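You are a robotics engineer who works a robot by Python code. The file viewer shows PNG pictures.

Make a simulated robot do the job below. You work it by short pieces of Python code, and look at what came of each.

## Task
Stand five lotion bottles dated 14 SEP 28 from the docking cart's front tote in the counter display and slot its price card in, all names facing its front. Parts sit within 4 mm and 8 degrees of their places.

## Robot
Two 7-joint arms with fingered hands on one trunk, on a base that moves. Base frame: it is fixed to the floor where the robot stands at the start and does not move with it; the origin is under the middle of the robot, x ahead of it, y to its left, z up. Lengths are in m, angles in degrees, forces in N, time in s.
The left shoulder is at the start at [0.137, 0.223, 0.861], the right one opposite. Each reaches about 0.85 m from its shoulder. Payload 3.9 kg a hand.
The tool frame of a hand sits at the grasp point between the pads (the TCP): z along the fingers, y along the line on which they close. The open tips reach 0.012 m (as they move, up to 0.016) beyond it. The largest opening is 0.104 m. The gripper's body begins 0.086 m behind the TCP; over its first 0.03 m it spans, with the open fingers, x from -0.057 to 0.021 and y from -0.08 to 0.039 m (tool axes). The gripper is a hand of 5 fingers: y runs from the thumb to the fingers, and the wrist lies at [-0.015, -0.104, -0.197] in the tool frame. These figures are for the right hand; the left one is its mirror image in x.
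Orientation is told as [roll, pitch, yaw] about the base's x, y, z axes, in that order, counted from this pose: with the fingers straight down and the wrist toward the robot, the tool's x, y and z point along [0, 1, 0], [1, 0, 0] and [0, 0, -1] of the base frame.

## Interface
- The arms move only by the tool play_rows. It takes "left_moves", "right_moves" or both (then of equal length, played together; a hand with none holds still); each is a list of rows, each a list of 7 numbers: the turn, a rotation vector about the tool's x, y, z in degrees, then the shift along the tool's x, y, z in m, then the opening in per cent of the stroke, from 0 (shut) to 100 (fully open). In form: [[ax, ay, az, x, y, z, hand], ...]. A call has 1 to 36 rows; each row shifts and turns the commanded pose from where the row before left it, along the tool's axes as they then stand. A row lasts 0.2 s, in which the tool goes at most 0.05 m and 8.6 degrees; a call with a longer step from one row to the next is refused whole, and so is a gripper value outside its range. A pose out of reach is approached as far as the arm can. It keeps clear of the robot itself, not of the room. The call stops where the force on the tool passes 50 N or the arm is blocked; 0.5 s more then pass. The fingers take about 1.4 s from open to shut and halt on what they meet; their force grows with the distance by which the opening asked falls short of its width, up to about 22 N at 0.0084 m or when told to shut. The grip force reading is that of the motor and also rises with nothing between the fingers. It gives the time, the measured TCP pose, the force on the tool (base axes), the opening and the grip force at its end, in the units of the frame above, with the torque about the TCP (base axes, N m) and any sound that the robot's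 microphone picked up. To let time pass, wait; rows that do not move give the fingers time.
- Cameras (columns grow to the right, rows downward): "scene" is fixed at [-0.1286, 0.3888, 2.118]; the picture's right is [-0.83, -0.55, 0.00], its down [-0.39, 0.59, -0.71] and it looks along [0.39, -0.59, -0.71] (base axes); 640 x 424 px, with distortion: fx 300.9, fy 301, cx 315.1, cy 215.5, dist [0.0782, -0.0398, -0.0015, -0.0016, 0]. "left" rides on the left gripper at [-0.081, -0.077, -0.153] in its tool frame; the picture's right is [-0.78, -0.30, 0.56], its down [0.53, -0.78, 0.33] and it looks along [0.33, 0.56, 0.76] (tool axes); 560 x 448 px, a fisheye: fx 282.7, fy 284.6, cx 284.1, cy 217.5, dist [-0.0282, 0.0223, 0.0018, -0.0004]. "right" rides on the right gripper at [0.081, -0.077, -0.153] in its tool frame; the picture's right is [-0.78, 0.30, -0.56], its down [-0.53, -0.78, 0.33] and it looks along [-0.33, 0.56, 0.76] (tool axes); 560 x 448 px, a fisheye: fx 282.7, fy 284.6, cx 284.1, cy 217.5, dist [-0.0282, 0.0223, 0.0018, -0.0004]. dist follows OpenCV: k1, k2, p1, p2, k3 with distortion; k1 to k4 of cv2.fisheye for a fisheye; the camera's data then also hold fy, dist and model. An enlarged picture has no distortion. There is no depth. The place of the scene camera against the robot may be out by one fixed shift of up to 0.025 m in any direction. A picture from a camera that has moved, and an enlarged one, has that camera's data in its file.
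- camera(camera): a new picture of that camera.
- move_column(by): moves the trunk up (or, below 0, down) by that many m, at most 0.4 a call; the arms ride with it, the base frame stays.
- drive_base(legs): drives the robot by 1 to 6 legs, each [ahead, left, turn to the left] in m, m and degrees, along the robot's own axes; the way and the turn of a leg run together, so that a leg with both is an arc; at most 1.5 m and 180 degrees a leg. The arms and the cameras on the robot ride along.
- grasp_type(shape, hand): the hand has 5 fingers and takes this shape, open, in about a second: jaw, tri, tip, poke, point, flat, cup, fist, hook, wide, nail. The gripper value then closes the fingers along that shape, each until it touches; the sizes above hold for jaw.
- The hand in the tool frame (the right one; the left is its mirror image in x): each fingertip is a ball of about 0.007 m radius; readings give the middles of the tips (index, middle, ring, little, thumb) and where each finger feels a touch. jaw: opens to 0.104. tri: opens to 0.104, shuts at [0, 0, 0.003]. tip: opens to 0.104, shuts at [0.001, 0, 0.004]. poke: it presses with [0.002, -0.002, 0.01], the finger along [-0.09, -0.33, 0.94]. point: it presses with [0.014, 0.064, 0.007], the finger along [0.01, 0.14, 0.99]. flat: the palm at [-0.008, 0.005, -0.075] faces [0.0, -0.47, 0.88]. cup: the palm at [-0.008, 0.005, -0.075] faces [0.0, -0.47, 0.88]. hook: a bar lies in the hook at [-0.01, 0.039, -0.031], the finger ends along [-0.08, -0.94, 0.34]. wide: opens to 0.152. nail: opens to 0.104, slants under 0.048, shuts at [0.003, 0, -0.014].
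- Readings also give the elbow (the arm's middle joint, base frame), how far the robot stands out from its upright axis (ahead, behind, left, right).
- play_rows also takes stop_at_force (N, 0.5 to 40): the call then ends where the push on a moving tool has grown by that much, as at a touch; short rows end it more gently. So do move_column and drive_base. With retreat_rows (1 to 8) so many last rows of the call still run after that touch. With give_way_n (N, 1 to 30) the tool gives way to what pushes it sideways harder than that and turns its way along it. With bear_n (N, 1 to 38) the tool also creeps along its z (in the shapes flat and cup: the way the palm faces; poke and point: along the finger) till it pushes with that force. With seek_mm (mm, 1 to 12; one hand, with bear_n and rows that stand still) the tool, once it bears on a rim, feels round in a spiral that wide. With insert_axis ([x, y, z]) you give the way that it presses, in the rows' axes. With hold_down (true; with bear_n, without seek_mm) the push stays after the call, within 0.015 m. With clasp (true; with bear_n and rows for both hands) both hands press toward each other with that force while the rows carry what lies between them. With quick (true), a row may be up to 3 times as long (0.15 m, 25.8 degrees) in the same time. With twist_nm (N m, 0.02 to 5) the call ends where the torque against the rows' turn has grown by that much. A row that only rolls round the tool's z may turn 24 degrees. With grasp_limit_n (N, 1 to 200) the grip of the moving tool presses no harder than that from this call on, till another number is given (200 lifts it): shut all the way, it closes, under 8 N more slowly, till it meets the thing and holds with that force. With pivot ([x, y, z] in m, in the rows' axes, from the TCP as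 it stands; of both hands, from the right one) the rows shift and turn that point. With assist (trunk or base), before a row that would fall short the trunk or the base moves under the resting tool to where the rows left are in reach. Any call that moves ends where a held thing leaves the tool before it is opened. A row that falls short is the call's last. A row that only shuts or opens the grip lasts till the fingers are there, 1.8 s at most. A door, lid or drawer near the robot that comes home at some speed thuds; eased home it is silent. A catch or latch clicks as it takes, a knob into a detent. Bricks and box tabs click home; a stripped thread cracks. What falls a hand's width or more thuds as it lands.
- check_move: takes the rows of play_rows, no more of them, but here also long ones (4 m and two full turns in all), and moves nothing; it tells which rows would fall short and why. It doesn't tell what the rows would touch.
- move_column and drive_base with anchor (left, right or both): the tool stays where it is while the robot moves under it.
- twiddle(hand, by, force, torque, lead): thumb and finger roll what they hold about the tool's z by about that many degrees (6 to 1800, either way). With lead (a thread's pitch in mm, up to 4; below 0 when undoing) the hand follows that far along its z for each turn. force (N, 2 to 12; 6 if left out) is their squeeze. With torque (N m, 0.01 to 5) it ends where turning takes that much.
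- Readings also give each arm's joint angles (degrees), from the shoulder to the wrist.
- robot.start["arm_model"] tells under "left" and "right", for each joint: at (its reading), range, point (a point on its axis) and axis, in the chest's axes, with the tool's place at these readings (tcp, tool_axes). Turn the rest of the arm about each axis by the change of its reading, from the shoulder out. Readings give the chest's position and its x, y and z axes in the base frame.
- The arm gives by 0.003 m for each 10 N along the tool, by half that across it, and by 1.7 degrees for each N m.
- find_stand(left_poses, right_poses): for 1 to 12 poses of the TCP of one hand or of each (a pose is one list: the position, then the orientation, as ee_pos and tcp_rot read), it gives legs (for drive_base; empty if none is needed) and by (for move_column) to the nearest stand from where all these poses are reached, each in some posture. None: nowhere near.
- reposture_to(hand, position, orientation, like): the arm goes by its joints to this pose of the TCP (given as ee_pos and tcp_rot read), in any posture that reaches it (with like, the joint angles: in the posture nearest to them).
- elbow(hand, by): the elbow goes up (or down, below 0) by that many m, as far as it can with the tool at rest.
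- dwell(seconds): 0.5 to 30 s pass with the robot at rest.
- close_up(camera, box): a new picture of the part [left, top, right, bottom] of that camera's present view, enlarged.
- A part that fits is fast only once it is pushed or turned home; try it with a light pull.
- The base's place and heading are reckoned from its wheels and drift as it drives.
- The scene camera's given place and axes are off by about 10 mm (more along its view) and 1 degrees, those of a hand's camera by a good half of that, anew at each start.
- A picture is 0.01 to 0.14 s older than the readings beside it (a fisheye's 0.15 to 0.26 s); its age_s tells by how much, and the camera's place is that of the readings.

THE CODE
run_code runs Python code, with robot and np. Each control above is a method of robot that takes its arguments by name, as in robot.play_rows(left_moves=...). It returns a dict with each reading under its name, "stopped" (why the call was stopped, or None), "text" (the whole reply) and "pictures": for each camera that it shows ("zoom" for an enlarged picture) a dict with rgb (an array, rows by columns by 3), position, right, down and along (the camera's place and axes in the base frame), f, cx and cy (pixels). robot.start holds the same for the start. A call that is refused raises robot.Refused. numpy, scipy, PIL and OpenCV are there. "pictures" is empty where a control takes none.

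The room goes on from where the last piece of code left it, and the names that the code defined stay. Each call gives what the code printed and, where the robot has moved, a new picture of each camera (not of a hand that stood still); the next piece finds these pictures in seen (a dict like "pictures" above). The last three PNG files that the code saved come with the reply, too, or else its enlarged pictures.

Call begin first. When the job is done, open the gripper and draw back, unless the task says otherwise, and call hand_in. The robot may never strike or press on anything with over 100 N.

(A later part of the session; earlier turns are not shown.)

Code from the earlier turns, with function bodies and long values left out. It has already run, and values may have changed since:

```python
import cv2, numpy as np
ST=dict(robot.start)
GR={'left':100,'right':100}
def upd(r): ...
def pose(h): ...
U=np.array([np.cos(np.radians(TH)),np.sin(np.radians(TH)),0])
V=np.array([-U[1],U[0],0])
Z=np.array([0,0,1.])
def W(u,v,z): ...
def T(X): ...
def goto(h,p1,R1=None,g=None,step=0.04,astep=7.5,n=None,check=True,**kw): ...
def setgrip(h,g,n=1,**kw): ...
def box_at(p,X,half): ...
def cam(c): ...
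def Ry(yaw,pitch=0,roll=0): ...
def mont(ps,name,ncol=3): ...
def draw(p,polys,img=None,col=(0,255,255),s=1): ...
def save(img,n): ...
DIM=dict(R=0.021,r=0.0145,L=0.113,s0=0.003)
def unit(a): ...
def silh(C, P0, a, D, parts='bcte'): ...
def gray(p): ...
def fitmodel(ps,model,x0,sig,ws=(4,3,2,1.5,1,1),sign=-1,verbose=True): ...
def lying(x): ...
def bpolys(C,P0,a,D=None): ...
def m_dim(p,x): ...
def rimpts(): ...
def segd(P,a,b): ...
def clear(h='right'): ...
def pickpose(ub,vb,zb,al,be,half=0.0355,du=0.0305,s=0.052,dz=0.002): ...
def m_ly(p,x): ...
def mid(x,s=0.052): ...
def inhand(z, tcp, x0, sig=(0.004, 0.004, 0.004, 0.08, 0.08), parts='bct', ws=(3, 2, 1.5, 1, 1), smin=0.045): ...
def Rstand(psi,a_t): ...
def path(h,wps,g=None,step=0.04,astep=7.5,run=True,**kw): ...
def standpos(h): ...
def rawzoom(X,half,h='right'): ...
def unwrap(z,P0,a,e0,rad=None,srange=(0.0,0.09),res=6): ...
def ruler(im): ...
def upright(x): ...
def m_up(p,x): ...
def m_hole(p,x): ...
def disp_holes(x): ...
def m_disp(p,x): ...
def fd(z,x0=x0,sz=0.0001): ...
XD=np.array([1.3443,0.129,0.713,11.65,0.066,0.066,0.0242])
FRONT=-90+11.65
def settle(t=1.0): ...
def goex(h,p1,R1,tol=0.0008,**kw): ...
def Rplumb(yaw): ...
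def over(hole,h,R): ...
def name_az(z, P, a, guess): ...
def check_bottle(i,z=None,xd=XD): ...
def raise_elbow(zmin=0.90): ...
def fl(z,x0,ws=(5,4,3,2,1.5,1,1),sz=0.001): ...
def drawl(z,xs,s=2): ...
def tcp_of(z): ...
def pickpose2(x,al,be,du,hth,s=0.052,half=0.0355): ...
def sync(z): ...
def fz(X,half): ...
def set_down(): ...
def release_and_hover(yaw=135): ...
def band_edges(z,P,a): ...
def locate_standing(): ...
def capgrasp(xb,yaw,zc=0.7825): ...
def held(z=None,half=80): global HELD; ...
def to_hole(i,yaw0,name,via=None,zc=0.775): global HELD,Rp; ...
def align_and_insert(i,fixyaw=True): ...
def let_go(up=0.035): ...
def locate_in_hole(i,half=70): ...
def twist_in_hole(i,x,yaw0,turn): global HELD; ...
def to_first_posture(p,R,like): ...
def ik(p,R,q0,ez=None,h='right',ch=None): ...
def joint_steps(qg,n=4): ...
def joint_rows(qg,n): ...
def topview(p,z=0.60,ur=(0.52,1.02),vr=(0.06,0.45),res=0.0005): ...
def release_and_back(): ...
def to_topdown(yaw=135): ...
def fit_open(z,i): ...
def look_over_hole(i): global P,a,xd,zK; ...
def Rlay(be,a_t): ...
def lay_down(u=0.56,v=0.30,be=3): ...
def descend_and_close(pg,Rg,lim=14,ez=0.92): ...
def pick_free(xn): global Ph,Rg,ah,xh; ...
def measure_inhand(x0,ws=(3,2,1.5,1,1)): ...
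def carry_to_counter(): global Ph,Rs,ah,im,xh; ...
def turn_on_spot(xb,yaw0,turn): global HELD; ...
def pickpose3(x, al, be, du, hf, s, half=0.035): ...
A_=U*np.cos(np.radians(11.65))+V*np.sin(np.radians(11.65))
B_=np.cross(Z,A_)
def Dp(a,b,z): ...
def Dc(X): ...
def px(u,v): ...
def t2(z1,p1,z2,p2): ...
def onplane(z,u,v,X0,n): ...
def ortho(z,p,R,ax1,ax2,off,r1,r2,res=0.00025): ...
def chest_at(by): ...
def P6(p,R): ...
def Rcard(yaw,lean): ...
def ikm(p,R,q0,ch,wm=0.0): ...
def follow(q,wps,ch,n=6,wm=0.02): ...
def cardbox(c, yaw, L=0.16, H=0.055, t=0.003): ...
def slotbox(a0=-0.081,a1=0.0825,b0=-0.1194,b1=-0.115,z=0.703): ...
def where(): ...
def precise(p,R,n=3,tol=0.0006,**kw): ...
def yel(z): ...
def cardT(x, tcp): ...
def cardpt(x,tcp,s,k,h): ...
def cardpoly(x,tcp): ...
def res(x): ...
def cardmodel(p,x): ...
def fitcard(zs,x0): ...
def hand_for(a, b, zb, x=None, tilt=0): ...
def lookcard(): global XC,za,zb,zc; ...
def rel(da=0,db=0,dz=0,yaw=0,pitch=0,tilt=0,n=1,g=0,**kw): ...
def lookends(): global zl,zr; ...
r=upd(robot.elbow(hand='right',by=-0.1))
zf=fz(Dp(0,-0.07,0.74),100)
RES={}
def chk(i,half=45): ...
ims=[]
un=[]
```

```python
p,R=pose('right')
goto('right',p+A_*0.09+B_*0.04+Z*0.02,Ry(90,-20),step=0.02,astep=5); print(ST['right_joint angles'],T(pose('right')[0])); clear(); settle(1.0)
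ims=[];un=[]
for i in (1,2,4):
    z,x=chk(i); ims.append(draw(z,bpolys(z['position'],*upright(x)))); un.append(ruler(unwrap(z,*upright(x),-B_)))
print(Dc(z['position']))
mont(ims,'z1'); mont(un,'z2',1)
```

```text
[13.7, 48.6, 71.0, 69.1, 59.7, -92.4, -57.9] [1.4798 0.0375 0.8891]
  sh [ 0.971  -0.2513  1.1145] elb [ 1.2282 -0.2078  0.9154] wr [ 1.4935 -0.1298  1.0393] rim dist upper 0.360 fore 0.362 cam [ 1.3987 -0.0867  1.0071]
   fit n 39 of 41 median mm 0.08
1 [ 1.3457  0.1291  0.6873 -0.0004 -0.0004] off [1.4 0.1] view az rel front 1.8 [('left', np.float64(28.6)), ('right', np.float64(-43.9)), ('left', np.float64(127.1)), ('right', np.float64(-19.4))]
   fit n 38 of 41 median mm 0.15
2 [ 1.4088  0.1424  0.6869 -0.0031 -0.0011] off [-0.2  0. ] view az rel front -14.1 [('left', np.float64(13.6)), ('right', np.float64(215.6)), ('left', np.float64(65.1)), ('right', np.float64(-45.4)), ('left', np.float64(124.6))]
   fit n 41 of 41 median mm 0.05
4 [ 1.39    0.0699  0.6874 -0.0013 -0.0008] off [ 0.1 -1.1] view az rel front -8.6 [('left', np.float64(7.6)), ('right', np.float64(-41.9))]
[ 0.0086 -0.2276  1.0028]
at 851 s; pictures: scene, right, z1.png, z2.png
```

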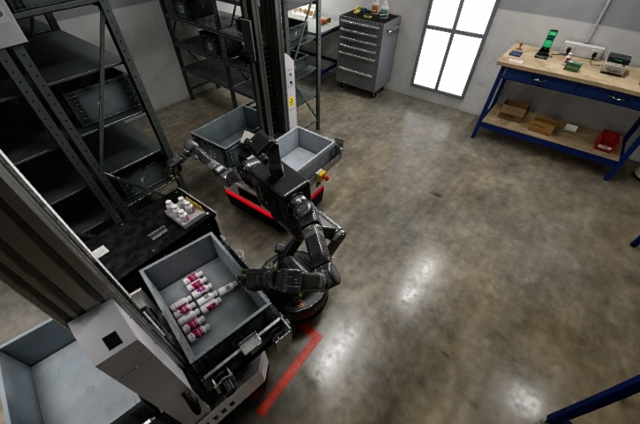

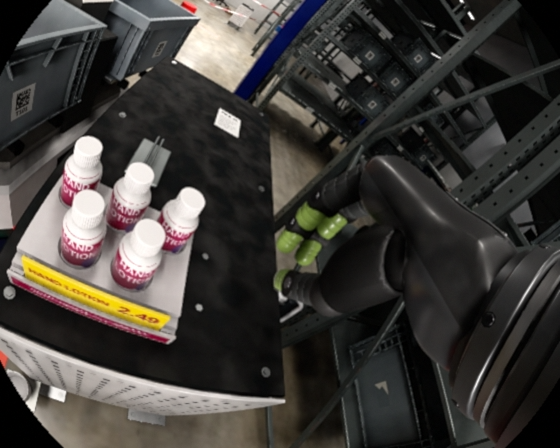

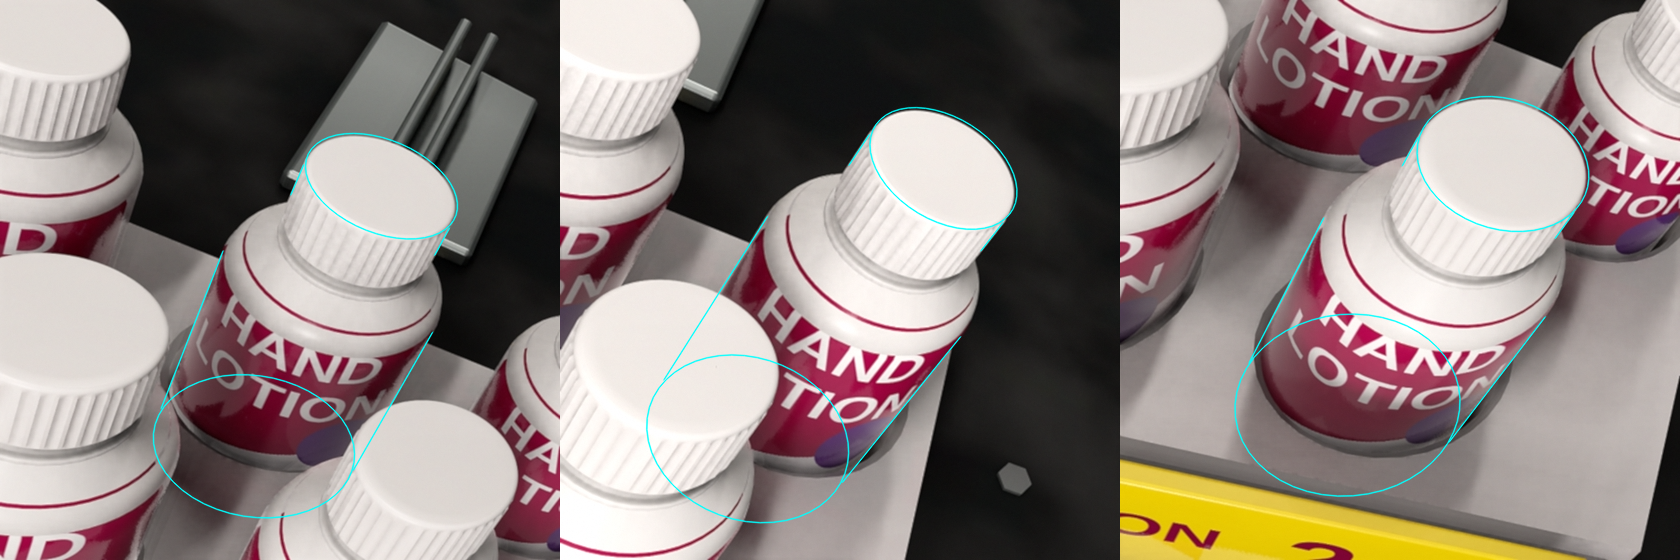

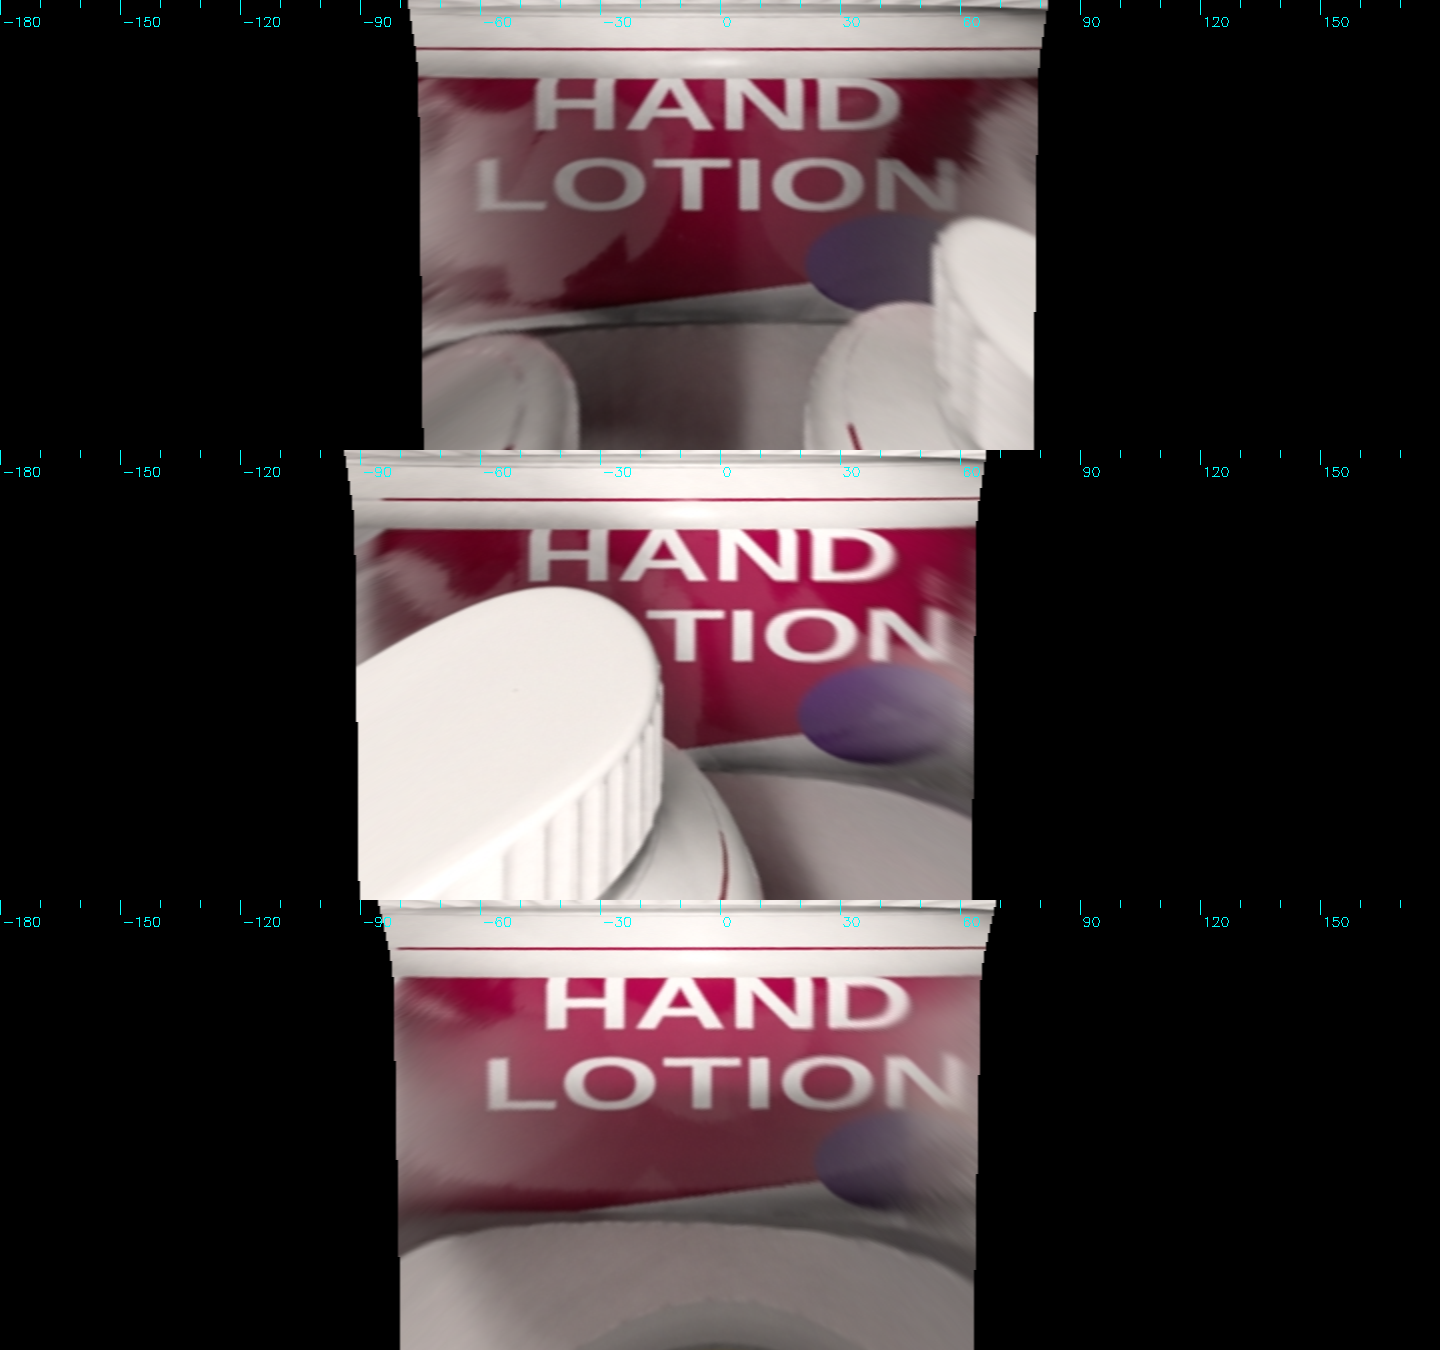

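```python
zk=fz(Dp(0,-0.117,0.72),95)
pp=cam('right'); zs=robot.close_up(camera='right',box=[204,98,252,146])['pictures']['zoom']
def cardD(a0,b0,zt):
    P=lambda a,b,z:Dp(a0+a,b0+b,zt+z)
    return [np.array([P(-.08,-.0015,-.035),P(-.08,-.0015,0),P(.08,-.0015,0),P(.08,-.0015,-.035)]),np.array([P(-.08,-.0015,0),P(-.08,.0015,0),P(.08,.0015,0),P(.08,-.0015,0)])]
save(draw(zk,cardD(0.001,-0.117,0.741)+slotbox(),s=2),'z1'); save(zs['rgb'],'z2'); settle(0.5)
```

```text
at 852 s; pictures: scene, z1.png, z2.png
```

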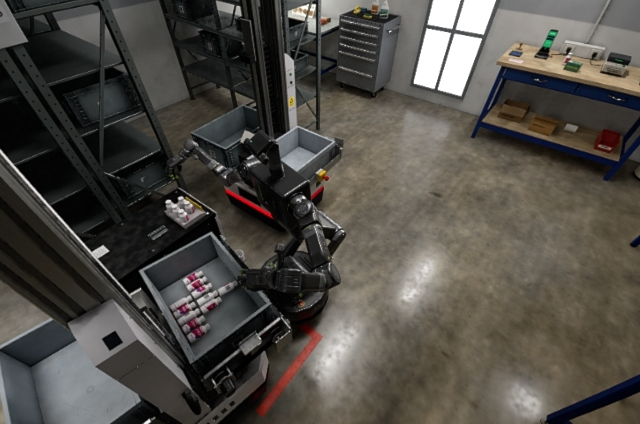

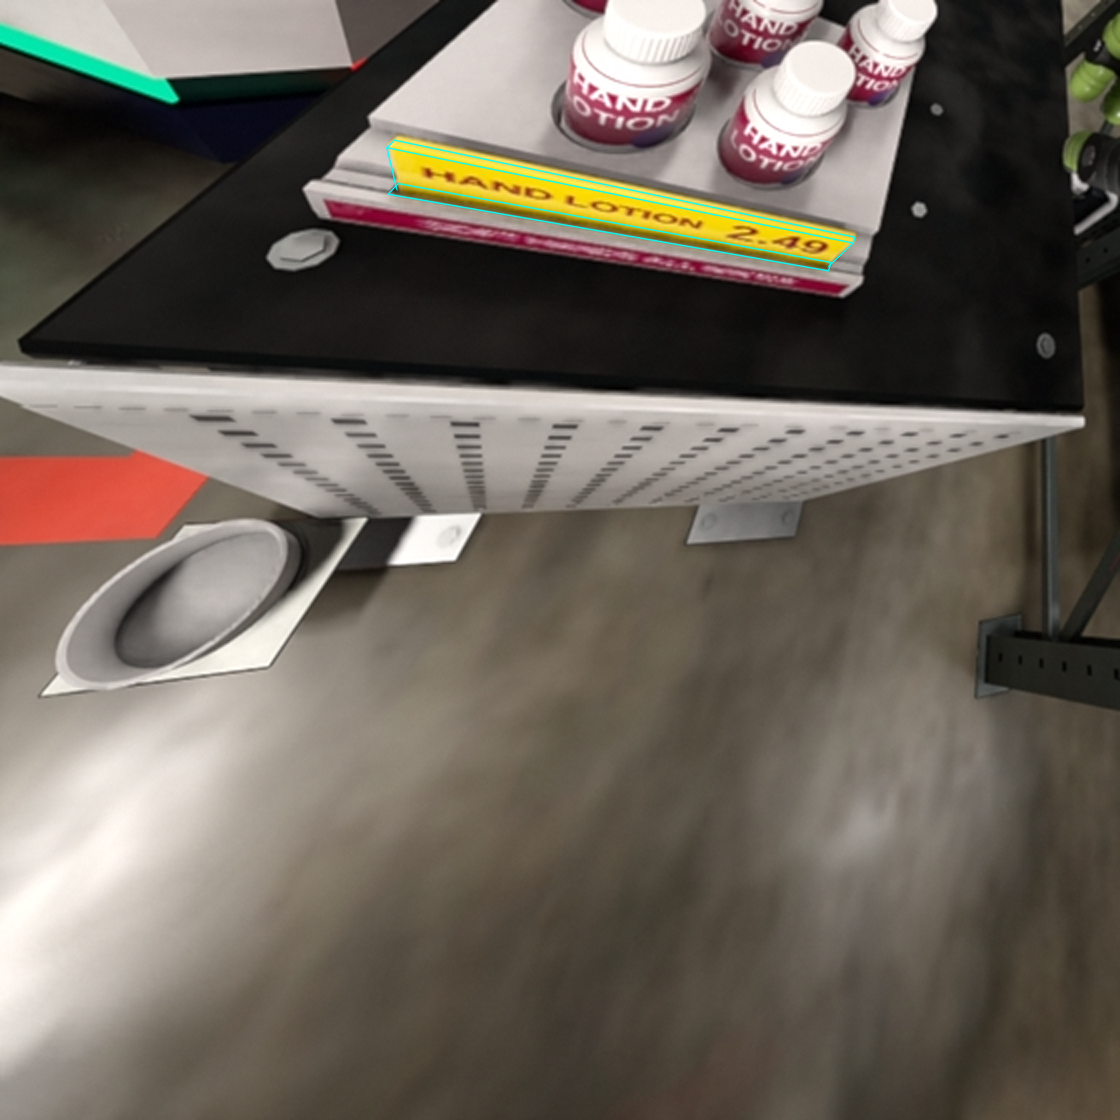

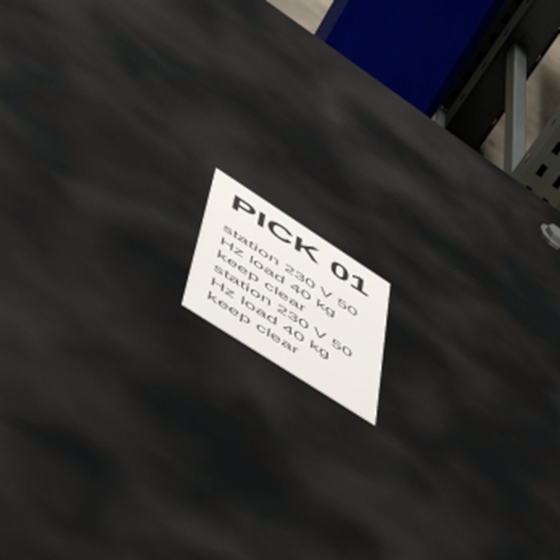

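```python
goto('right',W(1.33,-0.10,0.98),Ry(90,-30),step=0.025,astep=5); print(ST['right_joint angles']); clear()
upd(robot.grasp_type(shape='jaw',hand='right')); GR['right']=100; setgrip('right',100,grasp_limit_n=200); settle(1.0)
s0=robot.start['pictures']['scene']['rgb']; s1=robot.camera(camera='scene')['pictures']['scene']['rgb']
crop=lambda s:cv2.resize(s[150:400,90:340],None,fx=3,fy=3,interpolation=cv2.INTER_CUBIC)
mont([crop(s0),crop(s1)],'z1',2)
pl=cam('left'); zt=robot.close_up(camera='left',box=box_at(pl,W(0.72,0.26,0.63),90))['pictures']['zoom']; save(zt['rgb'],'z2')
print(ST['right_grip_width'],ST['left_grip_width'],T(pose('right')[0]))
```

```text
[-16.7, 31.0, 97.5, 114.4, 91.3, -97.1, -34.1]
  sh [ 0.9712 -0.2517  1.1155] elb [ 1.1593 -0.3492  0.8648] wr [ 1.3441 -0.2923  1.0982] rim dist upper 0.415 fore 0.436 cam [ 1.2483 -0.2432  1.0734]
0.0988 0.1039 [ 1.3295 -0.1002  0.9794]
at 856 s; pictures: scene, right, z1.png, z2.png
```

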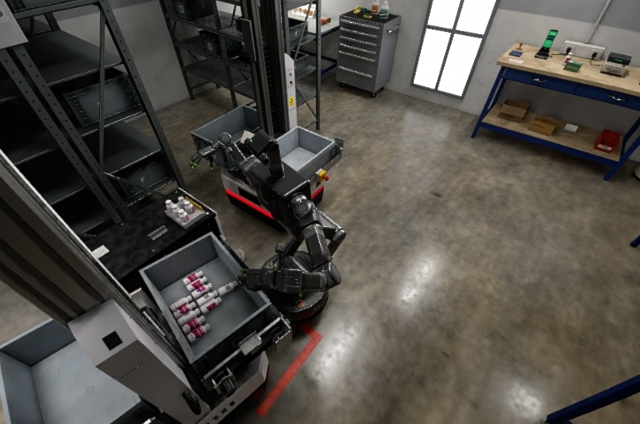

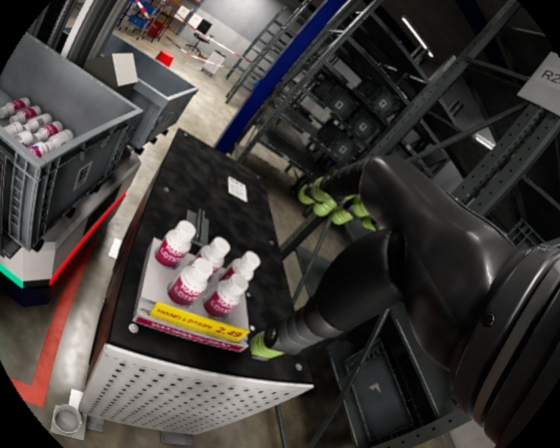

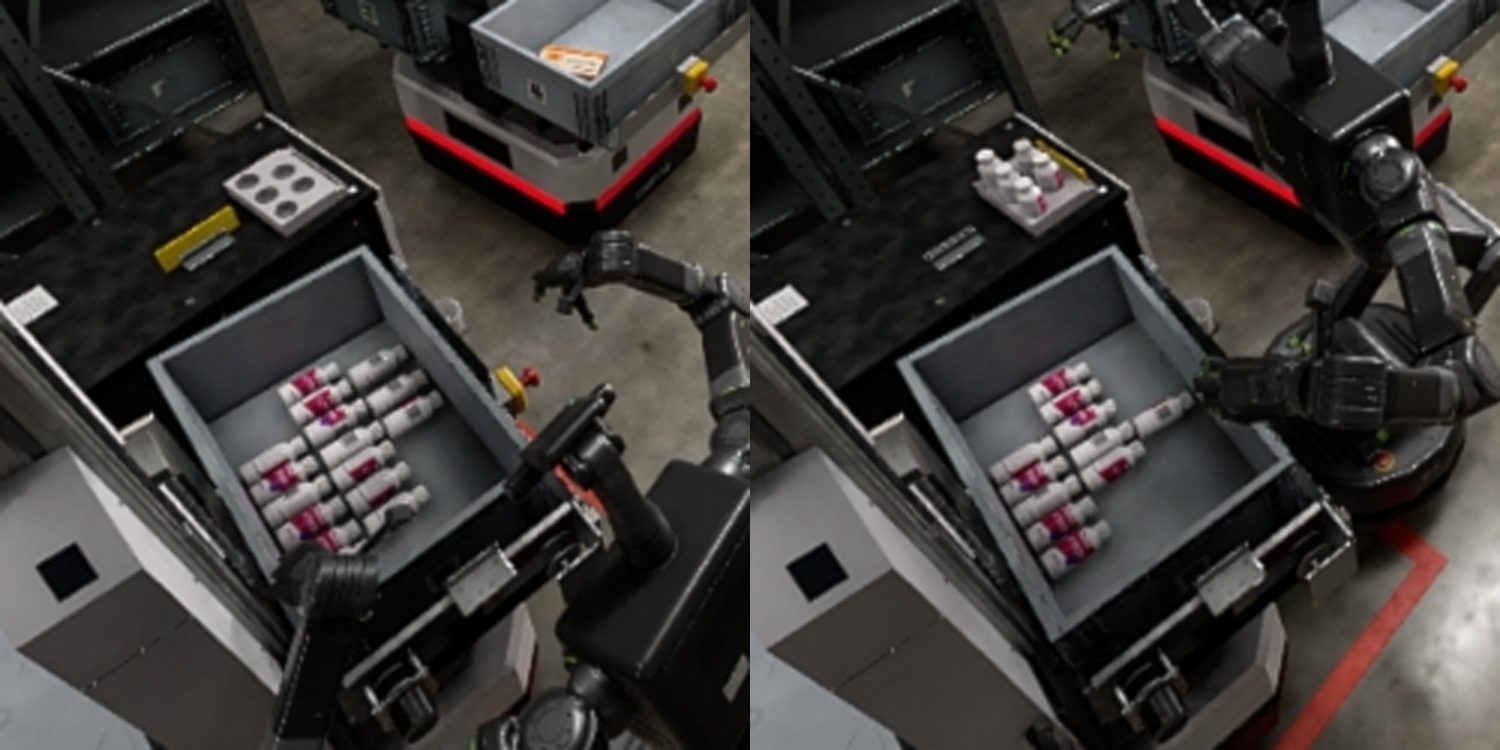

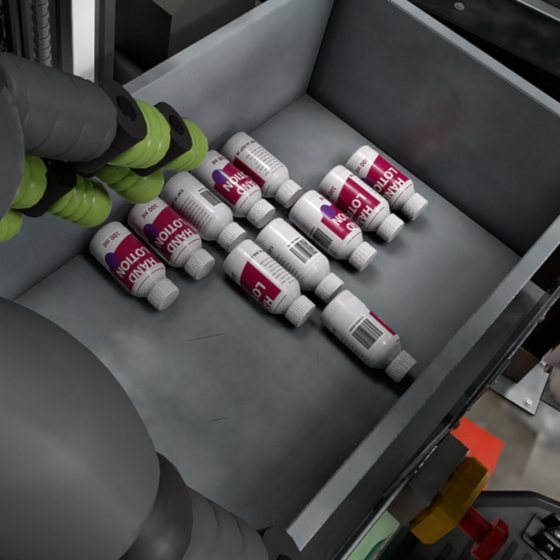

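Request:
hand_in()

```text
Handed in.
```

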